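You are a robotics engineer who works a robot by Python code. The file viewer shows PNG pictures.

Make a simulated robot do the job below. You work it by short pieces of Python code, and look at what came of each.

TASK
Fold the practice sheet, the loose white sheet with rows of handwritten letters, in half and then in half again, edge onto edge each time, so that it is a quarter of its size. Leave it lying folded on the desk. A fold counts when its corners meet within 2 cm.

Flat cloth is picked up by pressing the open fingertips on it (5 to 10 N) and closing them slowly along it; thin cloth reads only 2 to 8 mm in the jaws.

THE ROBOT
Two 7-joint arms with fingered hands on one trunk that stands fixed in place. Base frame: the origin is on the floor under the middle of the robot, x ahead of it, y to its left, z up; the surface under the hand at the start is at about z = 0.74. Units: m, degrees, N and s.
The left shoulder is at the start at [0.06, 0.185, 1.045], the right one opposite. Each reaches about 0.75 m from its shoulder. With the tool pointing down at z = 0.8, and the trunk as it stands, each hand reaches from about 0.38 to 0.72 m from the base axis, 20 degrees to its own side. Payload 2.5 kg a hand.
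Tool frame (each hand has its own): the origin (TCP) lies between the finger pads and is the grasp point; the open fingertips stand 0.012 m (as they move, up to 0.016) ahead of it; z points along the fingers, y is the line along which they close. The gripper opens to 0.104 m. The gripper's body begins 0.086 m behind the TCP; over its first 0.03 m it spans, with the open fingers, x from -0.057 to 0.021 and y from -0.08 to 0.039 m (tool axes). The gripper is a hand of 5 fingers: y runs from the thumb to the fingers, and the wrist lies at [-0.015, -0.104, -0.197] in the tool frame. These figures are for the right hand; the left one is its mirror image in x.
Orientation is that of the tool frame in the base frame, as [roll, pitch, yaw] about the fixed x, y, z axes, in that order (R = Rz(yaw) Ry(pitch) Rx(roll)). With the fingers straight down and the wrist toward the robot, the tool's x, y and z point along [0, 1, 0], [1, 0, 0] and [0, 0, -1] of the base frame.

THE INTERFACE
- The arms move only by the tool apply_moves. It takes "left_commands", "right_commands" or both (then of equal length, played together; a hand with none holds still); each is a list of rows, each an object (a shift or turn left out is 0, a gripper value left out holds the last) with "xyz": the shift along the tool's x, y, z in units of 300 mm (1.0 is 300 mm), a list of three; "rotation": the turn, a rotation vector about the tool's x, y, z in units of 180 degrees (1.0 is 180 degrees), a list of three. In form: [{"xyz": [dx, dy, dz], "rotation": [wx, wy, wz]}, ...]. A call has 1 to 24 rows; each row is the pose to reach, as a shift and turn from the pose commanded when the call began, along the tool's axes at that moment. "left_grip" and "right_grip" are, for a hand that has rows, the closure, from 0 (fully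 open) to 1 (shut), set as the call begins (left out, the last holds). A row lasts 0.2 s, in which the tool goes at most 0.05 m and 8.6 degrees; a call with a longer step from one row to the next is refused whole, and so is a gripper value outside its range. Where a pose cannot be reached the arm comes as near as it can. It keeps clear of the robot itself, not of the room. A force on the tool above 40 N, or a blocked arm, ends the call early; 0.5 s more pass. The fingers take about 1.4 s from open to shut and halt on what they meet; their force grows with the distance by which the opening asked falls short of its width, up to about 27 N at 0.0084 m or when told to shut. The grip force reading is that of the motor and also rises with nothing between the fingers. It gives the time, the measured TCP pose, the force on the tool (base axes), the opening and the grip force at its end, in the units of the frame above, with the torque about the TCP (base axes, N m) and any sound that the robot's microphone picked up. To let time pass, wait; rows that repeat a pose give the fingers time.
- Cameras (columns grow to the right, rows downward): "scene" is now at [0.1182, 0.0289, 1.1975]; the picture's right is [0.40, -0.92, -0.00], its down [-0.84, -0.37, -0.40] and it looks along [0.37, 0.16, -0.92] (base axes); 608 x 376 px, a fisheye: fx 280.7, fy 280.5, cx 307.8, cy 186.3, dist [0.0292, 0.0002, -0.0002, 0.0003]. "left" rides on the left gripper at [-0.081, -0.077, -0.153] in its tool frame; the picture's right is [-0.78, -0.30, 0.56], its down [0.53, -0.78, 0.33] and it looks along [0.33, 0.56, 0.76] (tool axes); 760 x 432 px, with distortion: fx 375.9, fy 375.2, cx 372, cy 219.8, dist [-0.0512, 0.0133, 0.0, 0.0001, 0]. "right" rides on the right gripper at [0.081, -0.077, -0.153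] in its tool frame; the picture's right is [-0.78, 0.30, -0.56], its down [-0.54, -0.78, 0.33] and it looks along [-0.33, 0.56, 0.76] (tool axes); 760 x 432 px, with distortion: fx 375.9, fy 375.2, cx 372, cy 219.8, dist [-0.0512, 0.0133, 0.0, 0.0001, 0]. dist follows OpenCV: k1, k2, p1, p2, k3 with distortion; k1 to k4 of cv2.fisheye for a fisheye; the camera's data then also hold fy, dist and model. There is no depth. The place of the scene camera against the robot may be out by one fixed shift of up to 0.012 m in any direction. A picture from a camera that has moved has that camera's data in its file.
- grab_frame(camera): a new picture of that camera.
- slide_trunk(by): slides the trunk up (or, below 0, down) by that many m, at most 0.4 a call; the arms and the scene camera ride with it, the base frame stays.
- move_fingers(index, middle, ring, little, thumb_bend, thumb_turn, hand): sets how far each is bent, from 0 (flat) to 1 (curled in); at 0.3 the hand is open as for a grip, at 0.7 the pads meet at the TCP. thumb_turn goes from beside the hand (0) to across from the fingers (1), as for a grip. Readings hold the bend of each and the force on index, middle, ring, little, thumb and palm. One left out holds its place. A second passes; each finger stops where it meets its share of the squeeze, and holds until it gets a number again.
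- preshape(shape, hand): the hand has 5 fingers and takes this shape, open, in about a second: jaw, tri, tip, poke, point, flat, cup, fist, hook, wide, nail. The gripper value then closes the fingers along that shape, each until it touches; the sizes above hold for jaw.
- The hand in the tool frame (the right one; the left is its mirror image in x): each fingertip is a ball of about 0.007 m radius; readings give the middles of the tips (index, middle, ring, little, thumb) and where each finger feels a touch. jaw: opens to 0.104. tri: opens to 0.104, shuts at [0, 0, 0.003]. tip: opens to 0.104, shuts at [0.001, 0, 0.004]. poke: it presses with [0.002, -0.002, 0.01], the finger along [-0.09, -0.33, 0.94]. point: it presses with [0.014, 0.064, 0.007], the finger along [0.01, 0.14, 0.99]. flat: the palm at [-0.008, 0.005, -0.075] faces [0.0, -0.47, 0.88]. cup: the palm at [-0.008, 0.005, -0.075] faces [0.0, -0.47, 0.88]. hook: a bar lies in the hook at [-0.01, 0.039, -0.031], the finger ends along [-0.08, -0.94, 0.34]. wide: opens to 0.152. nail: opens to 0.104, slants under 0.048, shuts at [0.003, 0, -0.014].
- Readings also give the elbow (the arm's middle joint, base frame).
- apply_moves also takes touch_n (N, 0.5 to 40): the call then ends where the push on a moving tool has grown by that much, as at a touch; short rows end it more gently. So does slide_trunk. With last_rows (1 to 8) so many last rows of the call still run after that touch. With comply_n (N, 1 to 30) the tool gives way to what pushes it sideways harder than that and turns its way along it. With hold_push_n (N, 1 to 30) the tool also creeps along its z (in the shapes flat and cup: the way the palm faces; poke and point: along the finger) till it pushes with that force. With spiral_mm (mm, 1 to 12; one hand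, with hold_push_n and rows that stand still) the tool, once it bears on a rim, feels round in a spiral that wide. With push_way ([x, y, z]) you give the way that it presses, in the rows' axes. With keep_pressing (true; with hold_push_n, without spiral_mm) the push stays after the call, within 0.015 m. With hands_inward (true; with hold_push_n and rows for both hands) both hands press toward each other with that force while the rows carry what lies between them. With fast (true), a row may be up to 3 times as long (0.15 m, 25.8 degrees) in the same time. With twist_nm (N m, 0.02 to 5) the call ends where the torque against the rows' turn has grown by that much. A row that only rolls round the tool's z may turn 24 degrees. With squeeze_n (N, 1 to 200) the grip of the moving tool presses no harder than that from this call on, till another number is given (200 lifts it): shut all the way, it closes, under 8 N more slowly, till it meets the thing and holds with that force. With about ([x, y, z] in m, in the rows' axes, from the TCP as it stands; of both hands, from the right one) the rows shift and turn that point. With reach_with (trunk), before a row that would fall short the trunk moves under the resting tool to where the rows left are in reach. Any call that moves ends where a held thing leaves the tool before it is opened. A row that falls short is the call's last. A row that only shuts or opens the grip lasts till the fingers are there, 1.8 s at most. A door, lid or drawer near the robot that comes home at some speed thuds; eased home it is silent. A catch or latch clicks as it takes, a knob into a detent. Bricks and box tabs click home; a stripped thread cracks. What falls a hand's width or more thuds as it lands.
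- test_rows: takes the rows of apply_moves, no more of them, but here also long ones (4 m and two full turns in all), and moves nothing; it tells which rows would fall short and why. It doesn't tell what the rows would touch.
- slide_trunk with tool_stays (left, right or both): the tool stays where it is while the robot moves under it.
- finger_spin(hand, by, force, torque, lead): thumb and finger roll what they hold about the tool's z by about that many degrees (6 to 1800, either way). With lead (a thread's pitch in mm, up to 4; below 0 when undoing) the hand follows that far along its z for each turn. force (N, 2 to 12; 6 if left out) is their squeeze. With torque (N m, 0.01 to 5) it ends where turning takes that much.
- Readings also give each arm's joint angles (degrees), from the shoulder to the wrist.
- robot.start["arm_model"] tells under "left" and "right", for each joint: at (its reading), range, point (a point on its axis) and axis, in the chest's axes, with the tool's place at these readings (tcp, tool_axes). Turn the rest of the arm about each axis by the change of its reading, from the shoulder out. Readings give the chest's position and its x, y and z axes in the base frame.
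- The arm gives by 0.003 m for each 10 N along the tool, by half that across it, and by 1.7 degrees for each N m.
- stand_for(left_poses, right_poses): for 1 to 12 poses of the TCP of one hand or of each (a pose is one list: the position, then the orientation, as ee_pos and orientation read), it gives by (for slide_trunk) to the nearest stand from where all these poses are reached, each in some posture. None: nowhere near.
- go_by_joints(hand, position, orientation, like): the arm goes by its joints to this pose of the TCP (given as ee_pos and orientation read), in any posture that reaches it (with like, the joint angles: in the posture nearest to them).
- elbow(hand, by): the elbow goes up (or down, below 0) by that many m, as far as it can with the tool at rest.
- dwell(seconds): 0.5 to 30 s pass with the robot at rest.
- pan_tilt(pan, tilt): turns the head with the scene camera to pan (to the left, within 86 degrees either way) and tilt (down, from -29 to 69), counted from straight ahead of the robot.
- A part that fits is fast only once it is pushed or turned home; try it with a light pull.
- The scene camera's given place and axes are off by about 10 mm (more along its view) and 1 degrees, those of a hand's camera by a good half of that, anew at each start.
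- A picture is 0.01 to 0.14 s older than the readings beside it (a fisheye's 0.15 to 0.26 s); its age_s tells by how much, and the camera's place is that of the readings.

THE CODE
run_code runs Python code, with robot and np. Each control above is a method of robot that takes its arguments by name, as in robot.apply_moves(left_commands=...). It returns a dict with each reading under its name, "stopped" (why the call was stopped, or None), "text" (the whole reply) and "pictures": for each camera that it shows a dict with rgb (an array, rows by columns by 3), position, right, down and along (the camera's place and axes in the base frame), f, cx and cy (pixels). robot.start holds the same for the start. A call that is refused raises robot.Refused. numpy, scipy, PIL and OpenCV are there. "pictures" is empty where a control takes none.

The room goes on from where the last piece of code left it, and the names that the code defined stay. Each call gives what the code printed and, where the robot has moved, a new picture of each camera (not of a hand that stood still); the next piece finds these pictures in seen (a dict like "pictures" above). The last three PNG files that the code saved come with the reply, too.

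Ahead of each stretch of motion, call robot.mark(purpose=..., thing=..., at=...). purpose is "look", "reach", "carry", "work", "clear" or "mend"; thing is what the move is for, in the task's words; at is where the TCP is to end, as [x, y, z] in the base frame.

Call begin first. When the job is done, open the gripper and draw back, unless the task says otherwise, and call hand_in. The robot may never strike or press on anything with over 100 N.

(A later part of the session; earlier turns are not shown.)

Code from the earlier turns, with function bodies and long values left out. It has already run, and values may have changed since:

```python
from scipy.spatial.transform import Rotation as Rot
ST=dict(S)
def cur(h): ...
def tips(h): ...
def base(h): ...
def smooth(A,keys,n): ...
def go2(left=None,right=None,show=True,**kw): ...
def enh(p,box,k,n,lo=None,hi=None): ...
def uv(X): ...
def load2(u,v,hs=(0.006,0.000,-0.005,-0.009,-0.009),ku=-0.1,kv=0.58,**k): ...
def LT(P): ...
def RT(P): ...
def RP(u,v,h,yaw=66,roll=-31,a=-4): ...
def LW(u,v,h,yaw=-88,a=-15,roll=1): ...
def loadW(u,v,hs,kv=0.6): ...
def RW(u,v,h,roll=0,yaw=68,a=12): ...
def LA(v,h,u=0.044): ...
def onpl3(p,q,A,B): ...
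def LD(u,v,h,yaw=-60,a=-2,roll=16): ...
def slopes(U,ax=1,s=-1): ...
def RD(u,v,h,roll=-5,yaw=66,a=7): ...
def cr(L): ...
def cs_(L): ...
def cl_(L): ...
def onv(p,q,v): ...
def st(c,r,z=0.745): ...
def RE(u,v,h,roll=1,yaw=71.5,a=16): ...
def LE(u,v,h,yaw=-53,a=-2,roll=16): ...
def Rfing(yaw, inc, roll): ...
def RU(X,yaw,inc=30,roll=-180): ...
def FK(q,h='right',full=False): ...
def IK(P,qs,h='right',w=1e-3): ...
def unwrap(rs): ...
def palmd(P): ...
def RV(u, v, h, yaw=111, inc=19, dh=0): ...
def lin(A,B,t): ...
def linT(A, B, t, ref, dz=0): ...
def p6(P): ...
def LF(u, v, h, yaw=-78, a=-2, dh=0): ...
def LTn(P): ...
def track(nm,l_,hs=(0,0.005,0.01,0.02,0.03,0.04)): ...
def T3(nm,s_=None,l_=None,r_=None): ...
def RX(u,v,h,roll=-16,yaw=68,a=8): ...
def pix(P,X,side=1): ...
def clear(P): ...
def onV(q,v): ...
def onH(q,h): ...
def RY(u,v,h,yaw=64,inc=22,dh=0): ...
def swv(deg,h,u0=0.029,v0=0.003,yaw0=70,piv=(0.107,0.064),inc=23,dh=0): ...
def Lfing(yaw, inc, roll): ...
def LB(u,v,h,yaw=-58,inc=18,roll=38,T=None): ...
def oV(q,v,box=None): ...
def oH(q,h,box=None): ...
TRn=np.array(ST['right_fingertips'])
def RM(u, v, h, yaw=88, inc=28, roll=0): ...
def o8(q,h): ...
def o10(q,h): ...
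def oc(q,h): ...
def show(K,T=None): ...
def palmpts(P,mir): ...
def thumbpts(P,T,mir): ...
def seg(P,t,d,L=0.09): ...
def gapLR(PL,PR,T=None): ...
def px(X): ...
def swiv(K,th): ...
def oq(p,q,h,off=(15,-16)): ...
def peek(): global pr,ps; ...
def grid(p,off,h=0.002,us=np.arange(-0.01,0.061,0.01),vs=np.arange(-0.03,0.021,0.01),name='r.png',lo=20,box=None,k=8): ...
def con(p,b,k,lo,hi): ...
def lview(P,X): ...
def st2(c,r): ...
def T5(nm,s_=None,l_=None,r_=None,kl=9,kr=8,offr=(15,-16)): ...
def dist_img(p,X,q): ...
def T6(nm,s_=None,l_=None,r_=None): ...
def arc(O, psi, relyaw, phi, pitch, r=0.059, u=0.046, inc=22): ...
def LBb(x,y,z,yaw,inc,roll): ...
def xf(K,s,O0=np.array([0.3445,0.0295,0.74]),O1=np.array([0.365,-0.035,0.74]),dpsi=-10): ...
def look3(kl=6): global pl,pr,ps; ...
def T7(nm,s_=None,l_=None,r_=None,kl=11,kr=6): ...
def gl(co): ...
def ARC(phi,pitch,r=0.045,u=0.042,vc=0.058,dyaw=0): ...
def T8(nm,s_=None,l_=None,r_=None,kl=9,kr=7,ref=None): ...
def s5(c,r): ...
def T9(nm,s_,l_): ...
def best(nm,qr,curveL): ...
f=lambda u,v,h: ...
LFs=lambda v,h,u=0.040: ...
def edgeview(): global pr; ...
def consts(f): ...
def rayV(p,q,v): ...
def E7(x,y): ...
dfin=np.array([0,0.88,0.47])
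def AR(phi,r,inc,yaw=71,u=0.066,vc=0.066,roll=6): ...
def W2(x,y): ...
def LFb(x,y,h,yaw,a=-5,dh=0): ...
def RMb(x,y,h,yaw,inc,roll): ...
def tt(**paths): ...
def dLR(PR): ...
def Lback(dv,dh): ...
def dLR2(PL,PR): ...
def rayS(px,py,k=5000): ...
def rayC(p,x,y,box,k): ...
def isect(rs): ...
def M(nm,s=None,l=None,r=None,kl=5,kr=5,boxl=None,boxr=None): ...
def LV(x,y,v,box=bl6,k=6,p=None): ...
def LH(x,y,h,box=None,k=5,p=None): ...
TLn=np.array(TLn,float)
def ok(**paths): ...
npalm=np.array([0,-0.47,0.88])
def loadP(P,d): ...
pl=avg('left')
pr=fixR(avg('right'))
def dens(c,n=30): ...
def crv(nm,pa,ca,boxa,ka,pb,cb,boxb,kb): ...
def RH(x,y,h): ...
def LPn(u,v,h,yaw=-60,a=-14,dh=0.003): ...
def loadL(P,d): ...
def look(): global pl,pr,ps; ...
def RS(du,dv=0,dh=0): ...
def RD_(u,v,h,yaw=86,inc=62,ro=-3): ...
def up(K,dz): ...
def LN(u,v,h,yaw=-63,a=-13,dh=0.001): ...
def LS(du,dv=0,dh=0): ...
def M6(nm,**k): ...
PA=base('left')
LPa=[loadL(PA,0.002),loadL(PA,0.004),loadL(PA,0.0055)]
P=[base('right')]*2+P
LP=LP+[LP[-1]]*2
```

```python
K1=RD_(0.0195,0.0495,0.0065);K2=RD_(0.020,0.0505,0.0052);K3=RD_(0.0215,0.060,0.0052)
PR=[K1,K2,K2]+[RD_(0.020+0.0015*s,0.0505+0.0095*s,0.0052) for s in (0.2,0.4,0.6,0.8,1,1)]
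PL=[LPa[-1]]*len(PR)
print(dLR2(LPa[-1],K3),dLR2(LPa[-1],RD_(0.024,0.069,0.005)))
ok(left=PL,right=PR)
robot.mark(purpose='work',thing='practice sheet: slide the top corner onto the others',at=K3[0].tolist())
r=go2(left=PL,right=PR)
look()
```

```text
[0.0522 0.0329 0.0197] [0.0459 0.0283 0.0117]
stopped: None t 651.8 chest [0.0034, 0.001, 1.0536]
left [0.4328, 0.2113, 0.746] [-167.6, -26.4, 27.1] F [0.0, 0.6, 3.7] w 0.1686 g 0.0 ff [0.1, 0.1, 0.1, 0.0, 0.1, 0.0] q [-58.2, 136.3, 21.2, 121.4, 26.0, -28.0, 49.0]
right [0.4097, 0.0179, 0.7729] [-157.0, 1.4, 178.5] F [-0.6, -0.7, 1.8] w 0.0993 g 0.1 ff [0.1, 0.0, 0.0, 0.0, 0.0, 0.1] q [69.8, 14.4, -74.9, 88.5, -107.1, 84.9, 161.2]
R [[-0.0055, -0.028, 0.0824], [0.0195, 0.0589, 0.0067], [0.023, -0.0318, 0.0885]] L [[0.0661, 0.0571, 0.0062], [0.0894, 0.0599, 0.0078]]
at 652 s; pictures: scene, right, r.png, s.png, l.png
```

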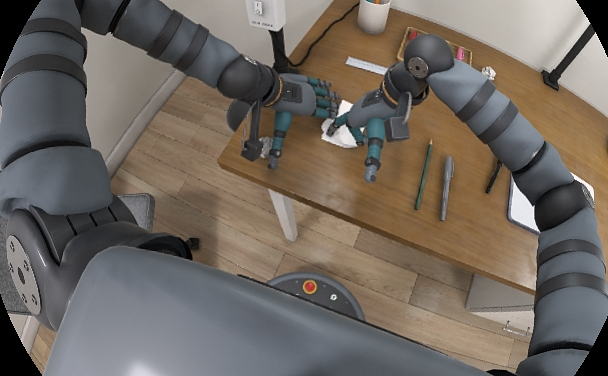

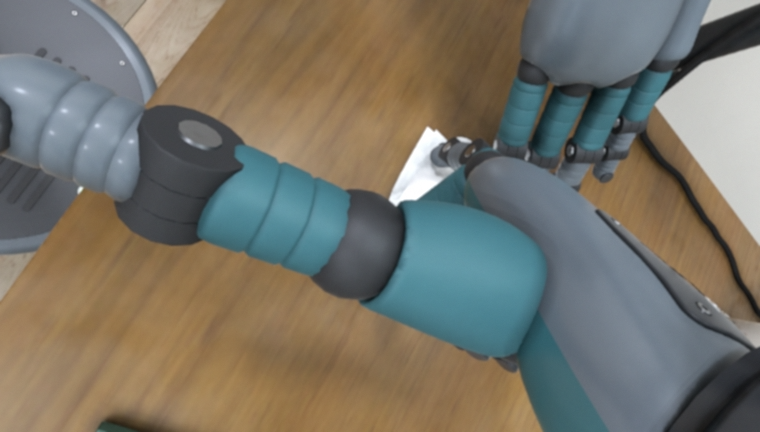

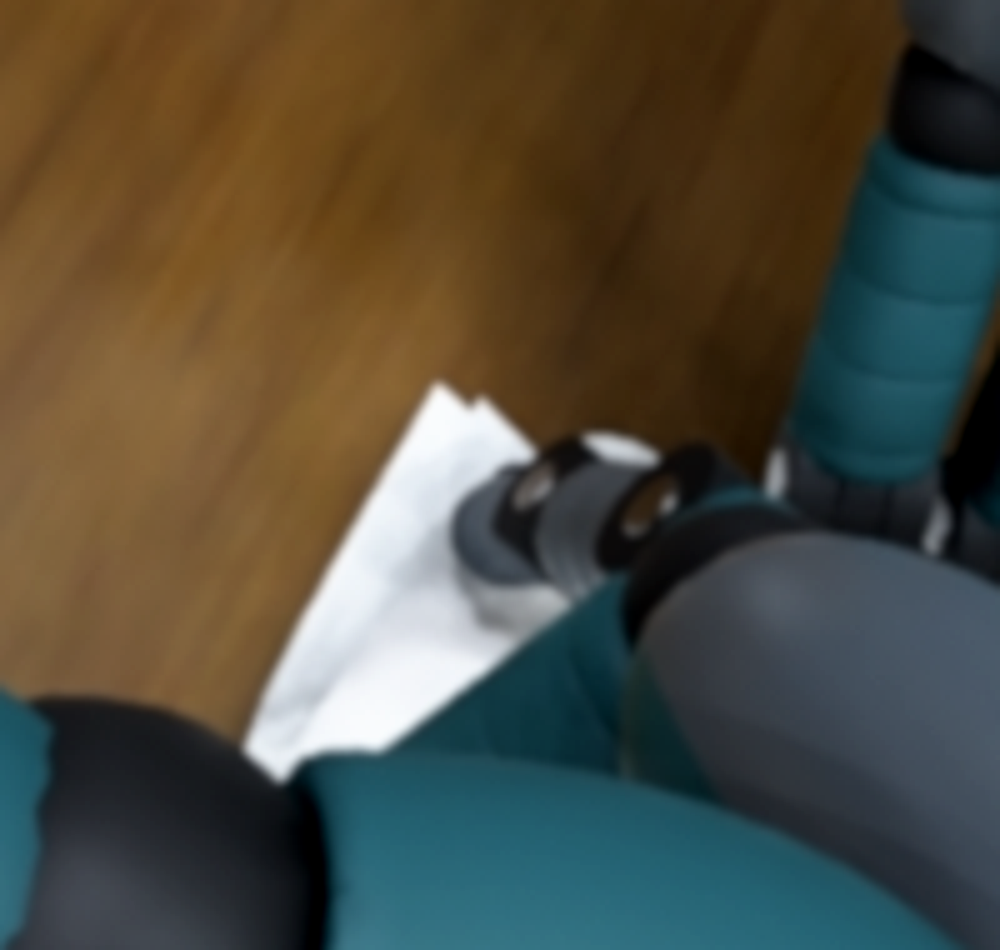

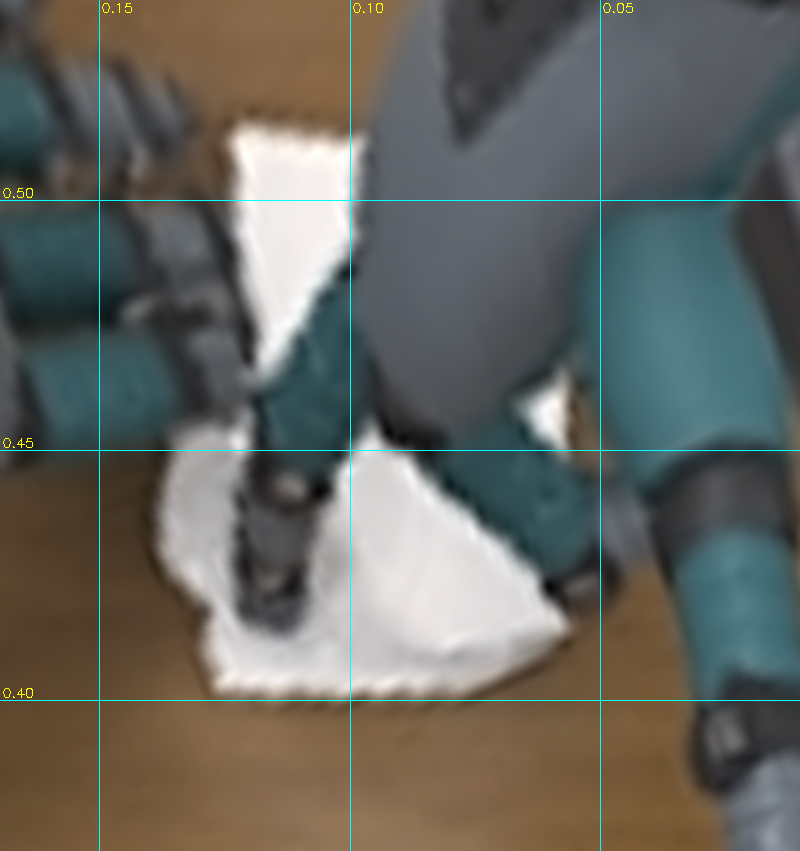

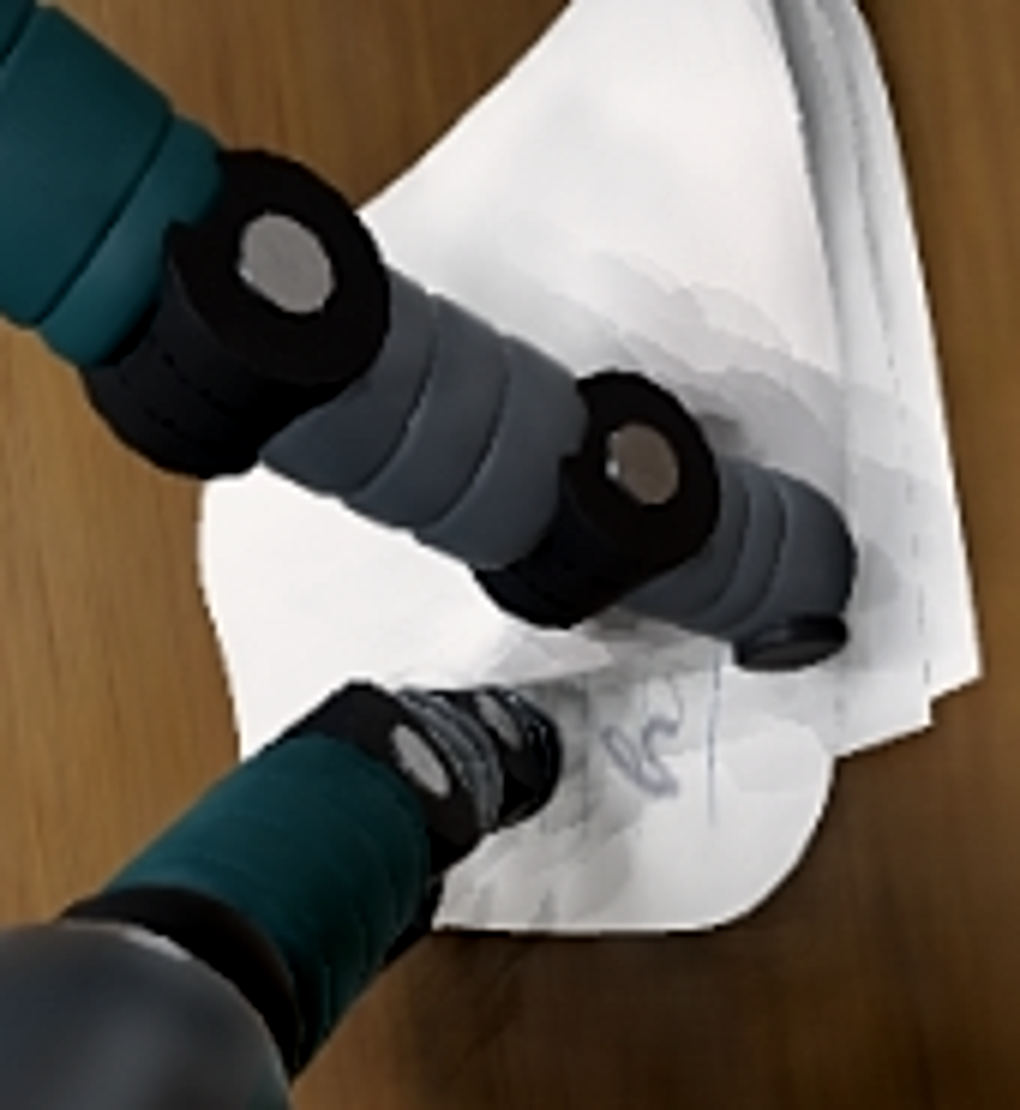

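```python
M6('LR',l=(980,675),r=(438,382))
M6('UR',l=(930,722),r=(482,397))
M6('ULr',l=(795,880),r=(610,432))
print('UL',LH(795,880,0.004,k=6),LH(700,932,0.004,k=6),LH(500,930,0.004,k=6),LH(833,770,0.004,k=6))
print('LL open',LH(610,660,0.008,k=6),LH(520,680,0.012,k=6),'near',LH(835,330,0.004,k=6),LH(800,150,0.01,k=6))
enh(pl,(310,75,400,160),11,'l2.png',120,255)
print(np.round(uv(tips('left')),4))
```

```text
LR [0.0057, 0.0744, 0.0018] [0.0005, 0.0005]
UR [0.0117, 0.0759, 0.0025] [0.0007, 0.0007]
ULr [0.0304, 0.0823, 0.0037] [0.0007, 0.0007]
UL [0.029, 0.0823, 0.004] [0.0435, 0.082, 0.004] [0.0768, 0.0708, 0.004] [0.0215, 0.0756, 0.004]
LL open [0.0439, 0.0569, 0.008] [0.0526, 0.0553, 0.012] near [0.011, 0.043, 0.004] [0.0044, 0.0331, 0.01]
[[ 0.0661  0.0571  0.0062]
 [ 0.0894  0.0599  0.0078]
 [ 0.1029  0.0726  0.0229]
 [ 0.1061  0.0944  0.0483]
 [-0.0998  0.1269  0.0412]]
at 652 s; pictures: l2.png
```

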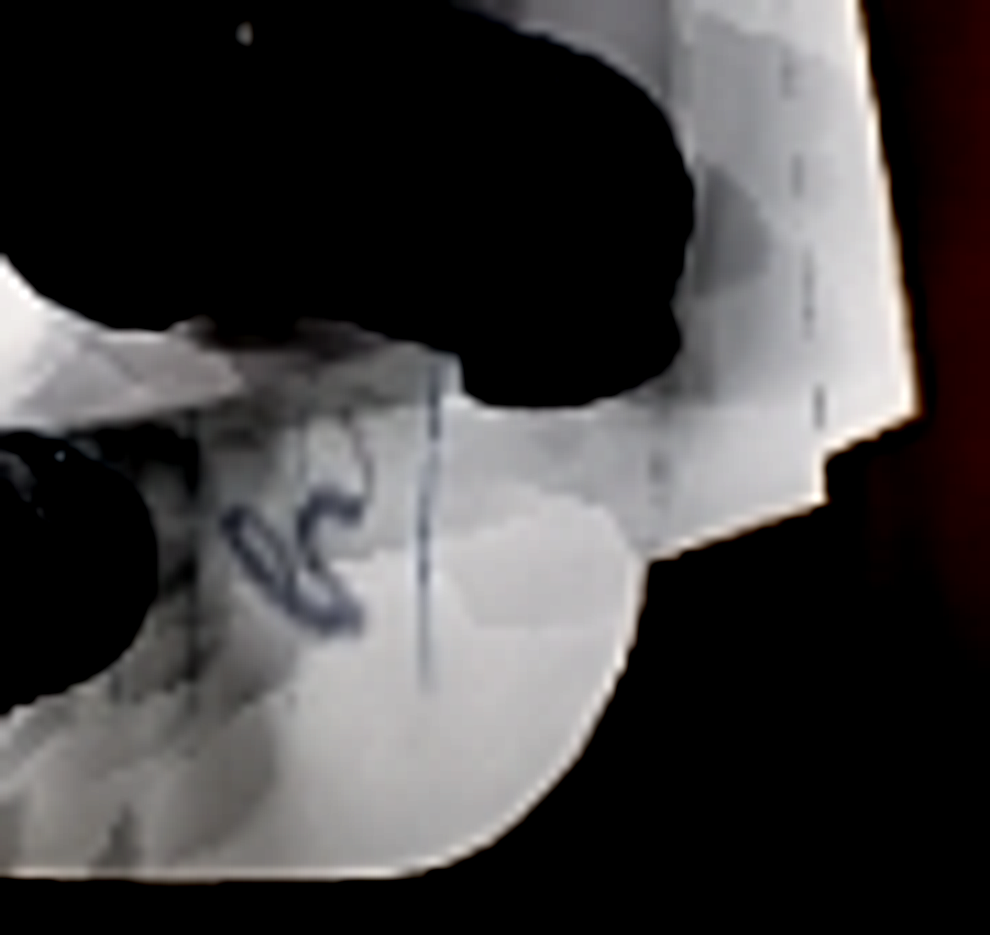

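```python
print([k for k in ST if k.startswith('left')])
print(np.round(np.array(ST['left_fingertips'])-TLn,4))
print(np.round(np.array(ST['right_fingertips'])-TRn,4))
print('PA');show(PA,TLn);show(LPa[-1],TLn);show(cur('left'),TLn)
print(np.round(Rot.from_matrix(PA[1]).as_euler('xyz',degrees=True),1), np.round(PA[1]@dfin,3), np.round(PA[1]@npalm,3))
for yaw in (-58,-60,-63,-66,-70):
  for a in (-10,-13,-16,-20,-25):
    for dh in (0,0.001,0.002,0.003):
        try:
            K=LF(0.065,0.055,0.007,yaw,a,dh)
        except Exception: continue
        e=np.degrees(Rot.from_matrix(K[1].T@PA[1]).magnitude())
        if e<3.5: print(yaw,a,dh,round(e,2))
```

```text
['left_ee_pos', 'left_orientation', 'left_wrist_force', 'left_wrist_torque', 'left_width', 'left_grip_force', 'left_shape', 'left_bend', 'left_finger forces', 'left_fingertips', 'left_joint angles', 'left_elbow', 'left_mean force', "left joints allow a turn about the tool's z of", 'left_touch', 'left_still pressing with', 'left hand out of reach, approached as far as the arm can']
[[ 0.0022  0.0001  0.0001]
 [-0.0001  0.001  -0.0017]
 [ 0.      0.      0.    ]
 [ 0.      0.      0.    ]
 [ 0.001  -0.0011  0.0019]]
[[-0.0065 -0.1024 -0.0301]
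 [ 0.0016 -0.0017  0.0001]
 [ 0.0082 -0.1076 -0.0351]
 [ 0.0152 -0.09   -0.0239]
 [ 0.      0.      0.    ]]
PA
[[0.0629, 0.0545, 0.008], [0.0882, 0.0597, 0.009], [0.1017, 0.0707, 0.0253], [0.1051, 0.0924, 0.0508], [-0.1019, 0.1223, 0.0469]]
[[0.0631, 0.0577, 0.0036], [0.0884, 0.0629, 0.0046], [0.1019, 0.0739, 0.0208], [0.1053, 0.0956, 0.0464], [-0.1017, 0.1256, 0.0424]]
[[0.0642, 0.0563, 0.0053], [0.0895, 0.0615, 0.0066], [0.1029, 0.0726, 0.0229], [0.1061, 0.0944, 0.0483], [-0.1007, 0.1249, 0.0422]]
[-167.  -26.   27.] [ 0.598 -0.539 -0.589] [-0.004  0.734 -0.675]
-60 -10 0.001 3.24
-60 -13 0.001 3.0
-63 -10 0.001 3.06
-63 -10 0.002 3.45
-63 -13 0 2.26
-63 -13 0.001 0.0
-63 -13 0.002 2.26
-63 -16 0 3.47
-63 -16 0.001 3.04
-66 -13 0.001 3.0
-66 -16 0.001 3.21
at 652 s; pictures: none, as the robot has not moved
```

```python
RDd=RD_(0.02,0.06,0.007); print('right finger dir (uv frame)', np.round(RDd[1]@dfin,3), 'dfin',dfin)
def segd(PL,PR,iL=(0,1),iR=(1,)):
    dl=PL[1]@dfin; dr=PR[1]@dfin; s=np.linspace(0,0.06,31)[:,None]; out=[]
    for i in iL:
        A=PL[0]+PL[1]@TLn[i]-s*dl
        for j in iR:
            B=PR[0]+PR[1]@TRn[j]-s*dr
            D=np.linalg.norm(A[:,None]-B[None],axis=2); k=np.unravel_index(D.argmin(),D.shape); out.append((round(D.min(),4),int(k[0])*2,int(k[1])*2))
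    return out
for yaw in (-63,-70,-78):
    P=LF(0.041,0.076,0.007,yaw,-13,0.003); show(P,TLn)
    print(yaw,palmd(P),tt(left=[P]),segd(P,RD_(0.0215,0.060,0.007)),segd(P,RD_(0.026,0.066,0.007)),segd(P,RD_(0.026,0.066,0.007,inc=70,ro=-3)))
```

```text
right finger dir (uv frame) [ 0.034  0.618 -0.782] dfin [0.   0.88 0.47]
[[0.041, 0.076, 0.007], [0.0662, 0.0811, 0.01], [0.0785, 0.0916, 0.0276], [0.0799, 0.1125, 0.0539], [-0.1262, 0.1428, 0.0358]]
-63 [0.029 0.012] every row is in reach [(np.float64(0.0251), 2, 0), (np.float64(0.0477), 14, 0)] [(np.float64(0.0177), 4, 0), (np.float64(0.0407), 14, 0)] [(np.float64(0.0177), 4, 0), (np.float64(0.0407), 14, 0)]
[[0.041, 0.076, 0.007], [0.0666, 0.078, 0.01], [0.0801, 0.0869, 0.0276], [0.0841, 0.1075, 0.0539], [-0.1168, 0.1627, 0.0358]]
-70 [0.028 0.005] every row is in reach [(np.float64(0.0252), 0, 0), (np.float64(0.0475), 10, 0)] [(np.float64(0.018), 2, 0), (np.float64(0.0407), 12, 0)] [(np.float64(0.018), 2, 0), (np.float64(0.0407), 12, 0)]
[[0.041, 0.076, 0.007], [0.0666, 0.0744, 0.01], [0.0812, 0.0814, 0.0276], [0.0881, 0.1012, 0.0539], [-0.1032, 0.1838, 0.0358]]
-78 [0.032 0.001] every row is in reach [(np.float64(0.0252), 0, 0), (np.float64(0.0468), 8, 0)] [(np.float64(0.018), 0, 0), (np.float64(0.0404), 10, 0)] [(np.float64(0.018), 0, 0), (np.float64(0.0404), 10, 0)]
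at 652 s; pictures: scene
```

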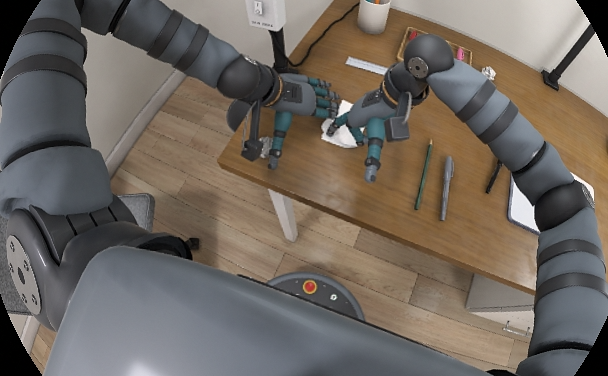

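```python
PB=LF(0.040,0.075,0.0075,-60,-15,0.004); print(palmd(PB),palmd(loadL(PB,0.005)))
keys=[LN(0.064,0.058,0.0095),LF(0.058,0.070,0.012,-62,-14,0.002),LF(0.044,0.0755,0.013,-60,-15,0.004)]
PLp=smooth(base('left'),keys,7)+[LF(0.0405,0.075,0.010,-60,-15,0.004),PB,loadL(PB,0.002),loadL(PB,0.0045),loadL(PB,0.0045)]
print(min(palmd(p).min() for p in PLp))
RH=base('right'); show(RH)
PRp=[RH]*len(PLp)
ok(left=PLp,right=PRp)
robot.mark(purpose='reach',thing='practice sheet: pin the inner corner',at=PB[0].tolist())
r=go2(left=PLp,right=PRp)
look()
```

```text
[0.034 0.02 ] [0.029 0.015]
0.016
[[-0.0021, 0.0543, 0.0136], [0.0215, 0.06, 0.0052], [0.0413, 0.052, 0.0134], [0.0608, 0.0401, 0.036], [-0.1095, -0.0314, 0.1283]]
stopped: None t 654.7 chest [0.0033, 0.0009, 1.0536]
left [0.4014, 0.2268, 0.7523] [-165.6, -33.8, 29.9] F [0.8, -0.2, 4.5] w 0.1673 g 0.6 ff [0.9, 0.1, 0.0, 0.0, 0.0, 0.0] q [-59.8, 130.6, 21.5, 132.8, 15.7, -46.8, 53.1]
right [0.4096, 0.0181, 0.7727] [-156.9, 1.3, 178.6] F [0.7, -0.4, 0.9] w 0.0993 g 0.1 ff [0.0, 0.1, 0.0, 0.1, 0.0, 0.1] q [69.8, 14.2, -75.0, 88.4, -107.1, 85.0, 161.3]
R [[-0.0055, -0.0277, 0.0822], [0.0201, 0.0607, 0.0066], [0.023, -0.0315, 0.0882]] L [[0.0406, 0.0774, 0.0065], [0.0652, 0.0821, 0.0116]]
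at 655 s; pictures: scene, left, r.png, s.png, l.png
```

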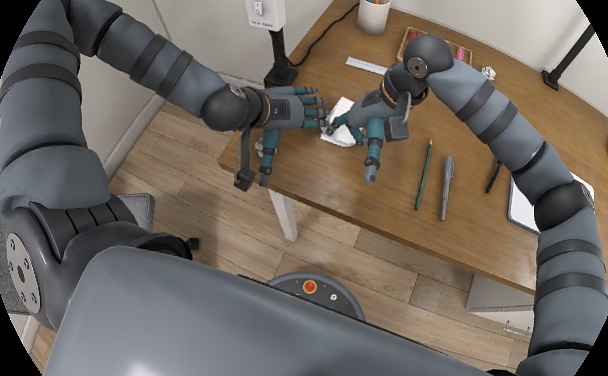

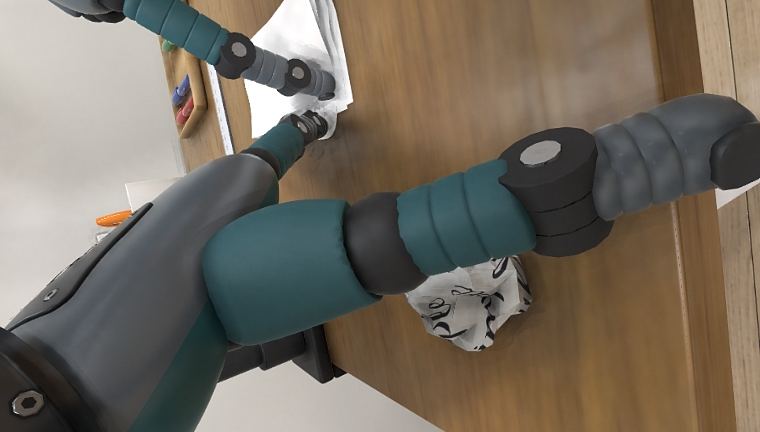

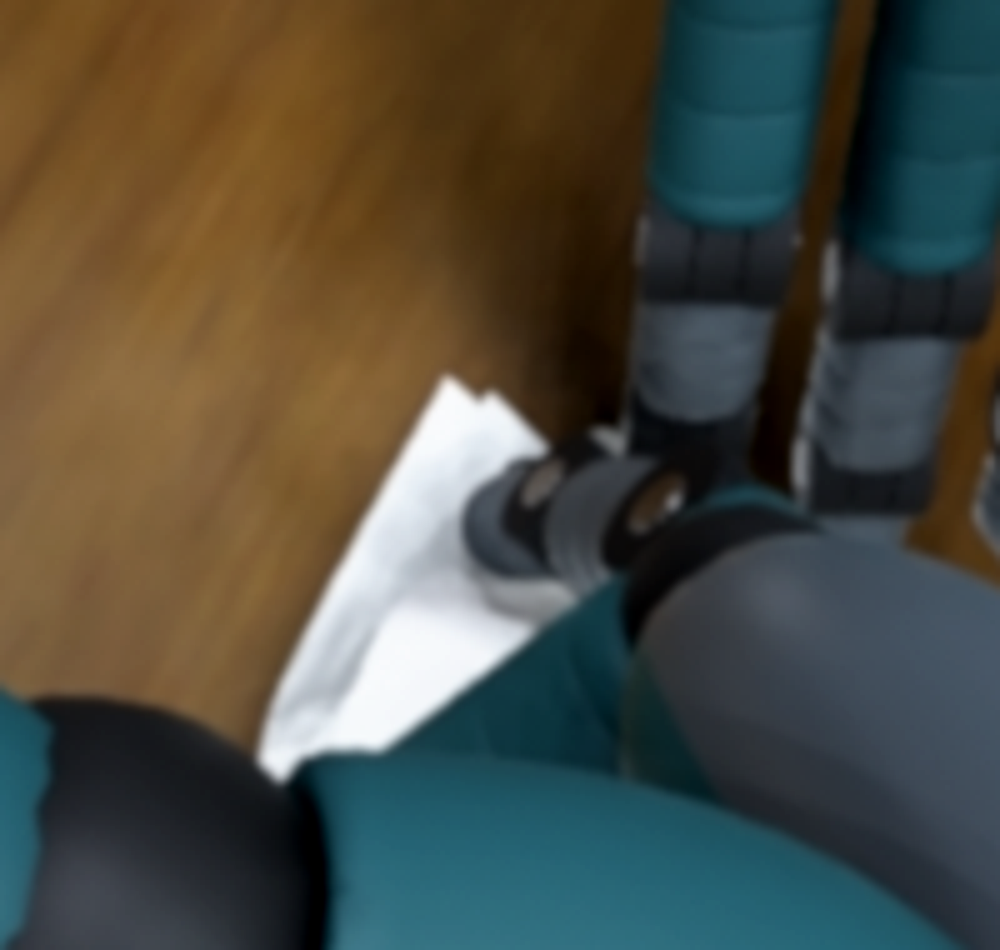

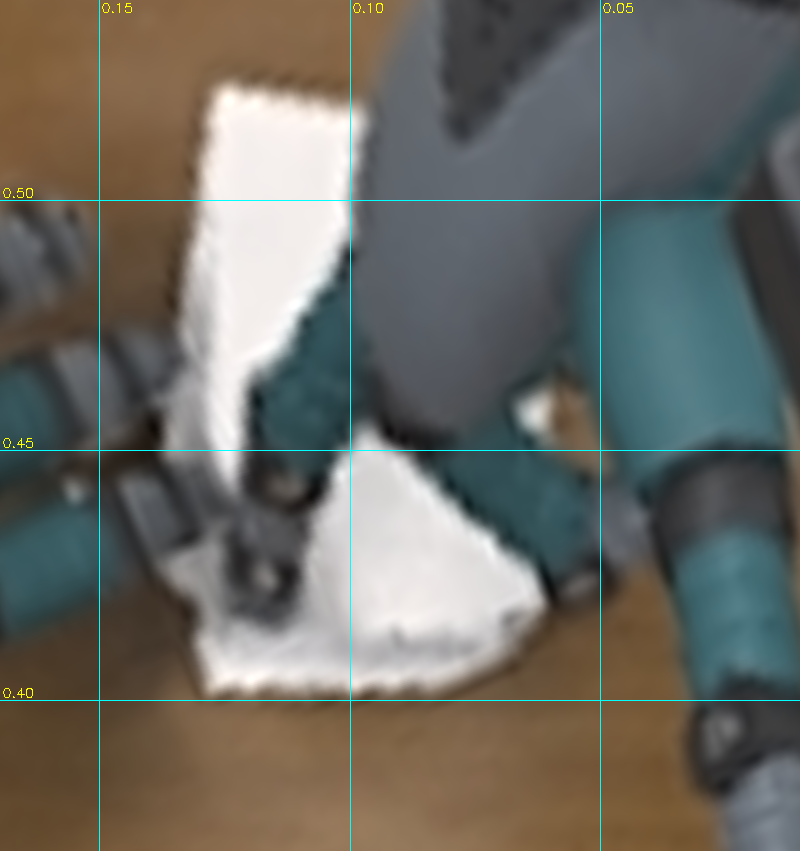

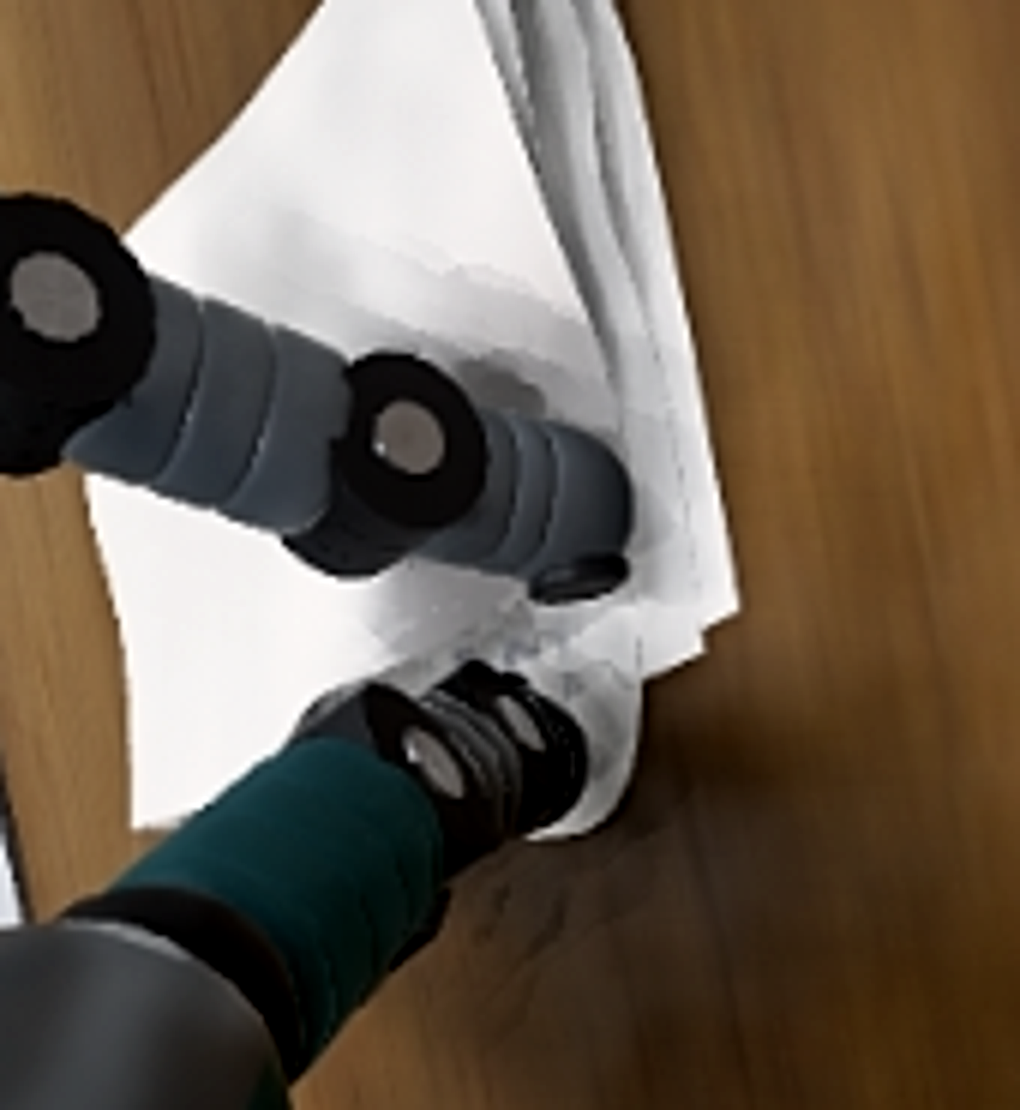

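```python
M6('LR',l=(740,608),r=(448,375))
M6('UR',l=(703,652),r=(493,392))
M6('CL',l=(133,828),s=(218,82))
print('UL',LH(605,820,0.003,k=6),LH(560,840,0.003,k=6),LH(640,700,0.003,k=6))
print('LL open',LH(520,600,0.005,k=6),LH(400,665,0.01,k=6),'near',LH(615,390,0.004,k=6))
enh(pl,(280,60,370,150),11,'l2.png',120,255)
r=robot.dwell(seconds=0.5) if False else None
```

```text
LR [0.0061, 0.0754, 0.0015] [0.0014, 0.0014]
UR [0.0126, 0.0769, 0.002] [0.0014, 0.0014]
CL [0.1052, 0.0614, 0.0235] [0.001, 0.001]
UL [0.0319, 0.0849, 0.003] [0.0416, 0.084, 0.003] [0.0208, 0.0772, 0.003]
LL open [0.0354, 0.0623, 0.005] [0.054, 0.0618, 0.01] near [0.0121, 0.0525, 0.004]
at 655 s; pictures: l2.png
```

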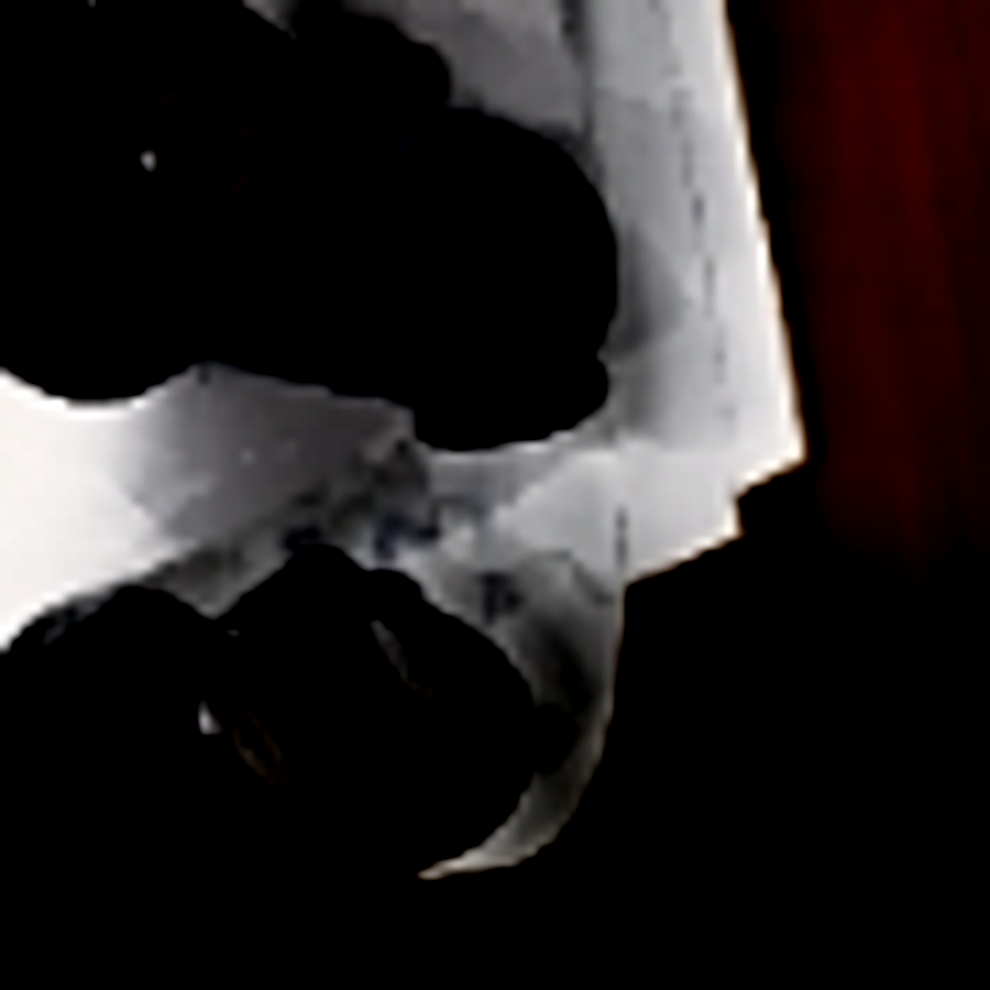

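```python
LH_=base('left')
PR=[RD_(0.0215+0.006*s,0.060+0.009*s,0.0052) for s in (0.15,0.35,0.55,0.75,0.9,1,1)]
PL=[LH_]*len(PR)
print(segd(cur('left'),PR[-1]))
ok(left=PL,right=PR)
robot.mark(purpose='work',thing='practice sheet: slide the top corner onto the others',at=PR[-1][0].tolist())
r=go2(left=PL,right=PR)
look()
```

```text
[(np.float64(0.0147), 4, 0), (np.float64(0.0381), 14, 0)]
stopped: None t 656.3 chest [0.0036, 0.0012, 1.0535]
left [0.4009, 0.2288, 0.7516] [-164.7, -33.7, 29.6] F [-0.6, 0.1, 1.9] w 0.1693 g 0.1 ff [0.0, 0.1, 0.1, 0.0, 0.0, 0.1] q [-60.0, 131.1, 21.5, 132.6, 16.2, -47.1, 53.0]
right [0.4161, 0.0285, 0.7742] [-157.1, 1.4, 178.8] F [-0.1, -0.9, 1.9] w 0.0993 g 0.1 ff [0.0, 0.1, 0.0, 0.0, 0.0, 0.0] q [70.2, 12.0, -75.1, 85.4, -107.1, 84.7, 160.5]
R [[0.0016, -0.0179, 0.0837], [0.0255, 0.0698, 0.0082], [0.0301, -0.0216, 0.0898]] L [[0.0413, 0.0755, 0.0081], [0.0651, 0.0843, 0.0095]]
at 656 s; pictures: scene, right, r.png, s.png, l.png
```

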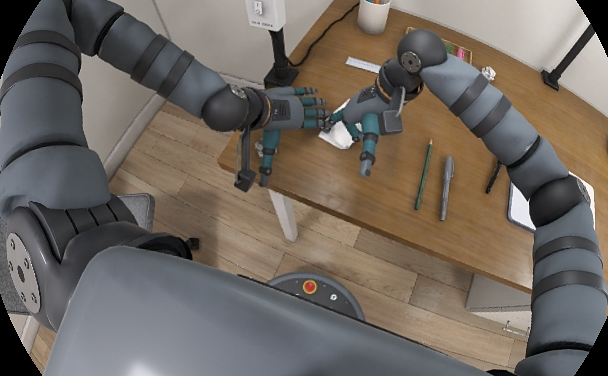

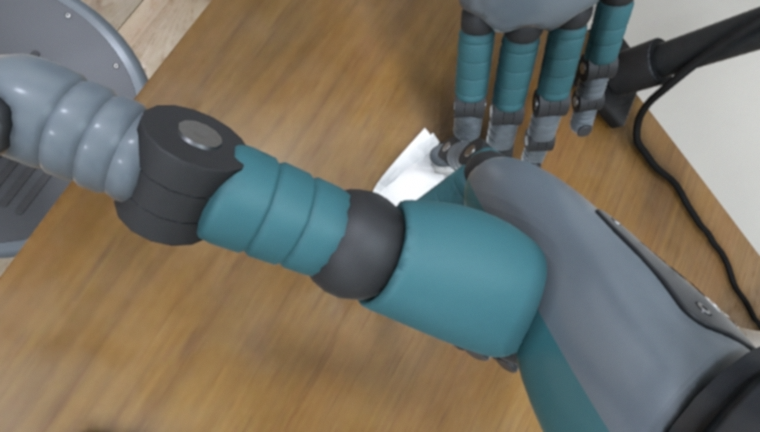

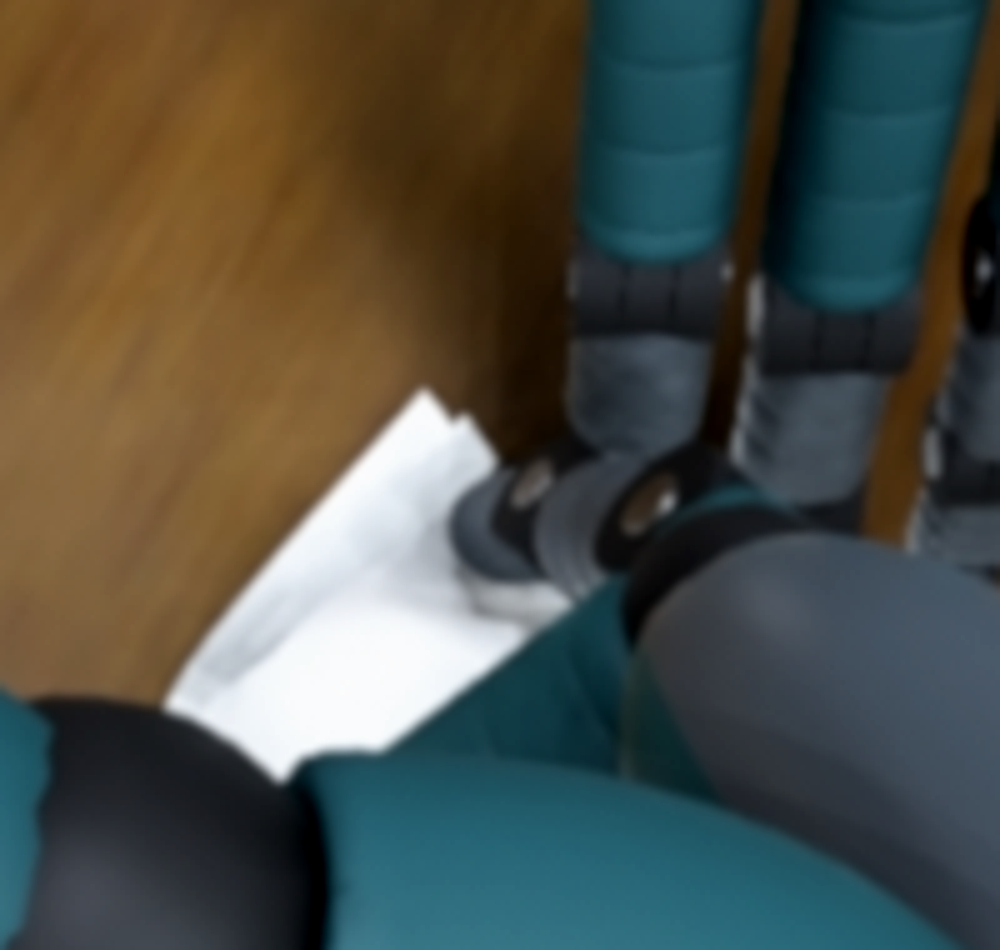

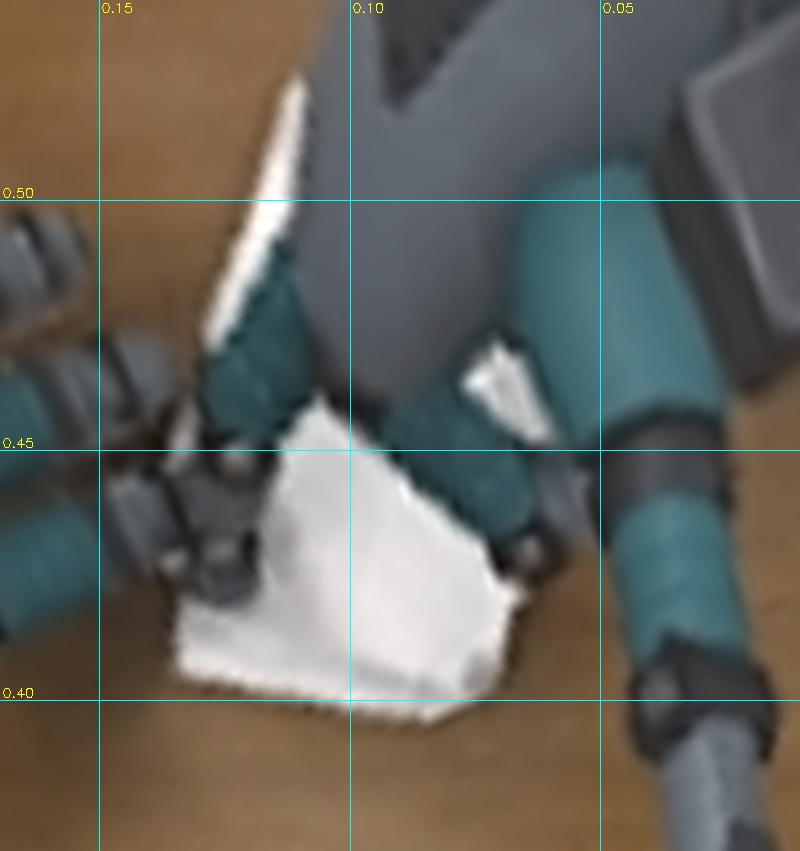

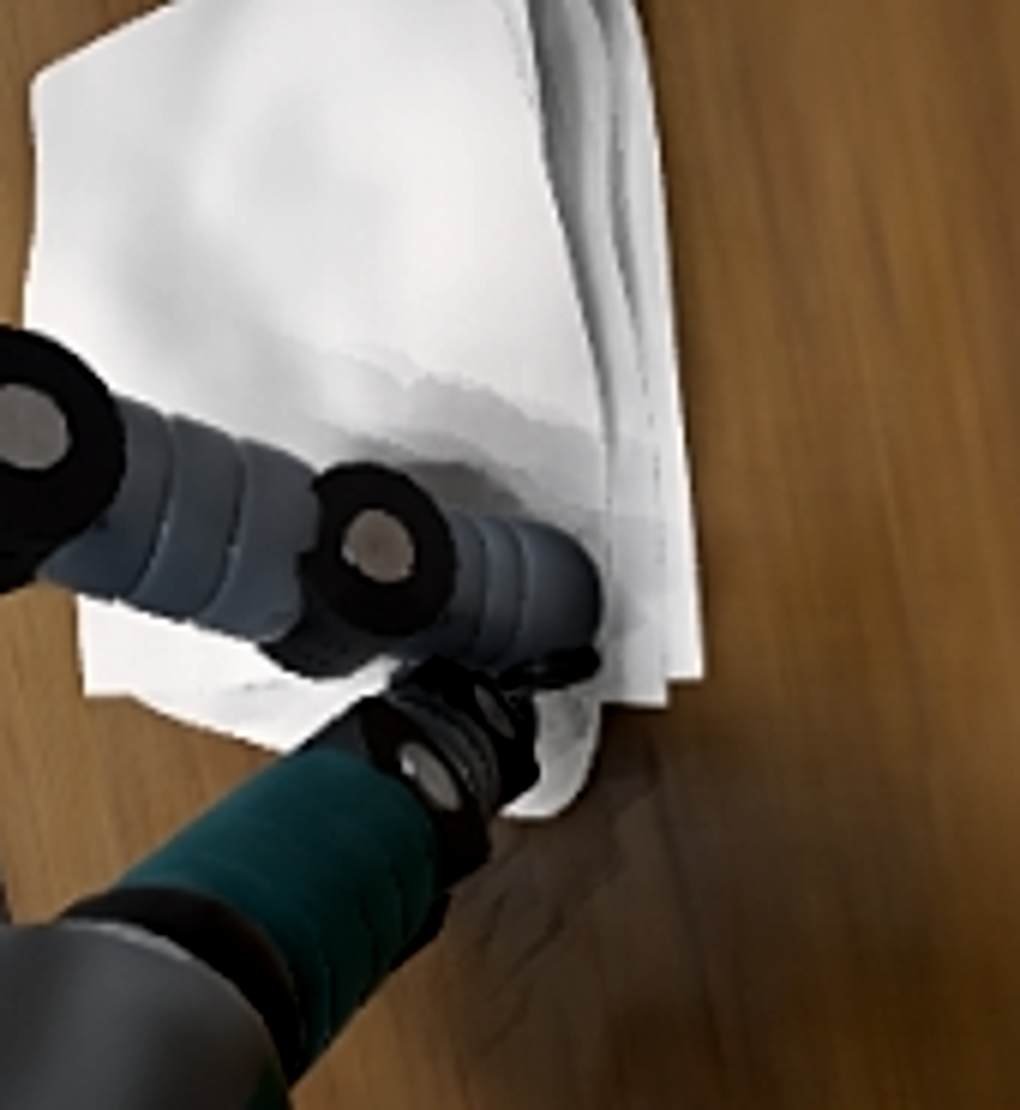

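```python
M6('LR',l=(704,677),r=(424,386))
M6('UR',l=(668,706),r=(466,412))
M6('CL',l=(84,695),s=(298,72))
print('UL',LH(578,800,0.003,k=6),LH(530,819,0.003,k=6),LH(600,715,0.003,k=6))
print('O',LH(33,78,0.004,k=6),LH(33,78,0.01,k=6),'LL near',LH(603,420,0.004,k=6))
enh(pl,(225,70,360,150),8,'l2.png',150,255)
enh(pl,(290,80,360,145),14,'l3.png',5,140)
enh(pr,(410,100,500,175),11,'r2.png',5,160)
```

```text
LR [0.01, 0.0806, 0.0018] [0.0012, 0.0012]
UR [0.0166, 0.0809, 0.0019] [0.0013, 0.0013]
CL [0.1066, 0.0458, 0.0228] [0.0007, 0.0007]
UL [0.0323, 0.0835, 0.003] [0.0426, 0.0822, 0.003] [0.0248, 0.0779, 0.003]
O [0.1324, -0.0454, 0.004] [0.1155, -0.0348, 0.01] LL near [0.0114, 0.0563, 0.004]
at 656 s; pictures: l2.png, l3.png, r2.png
```

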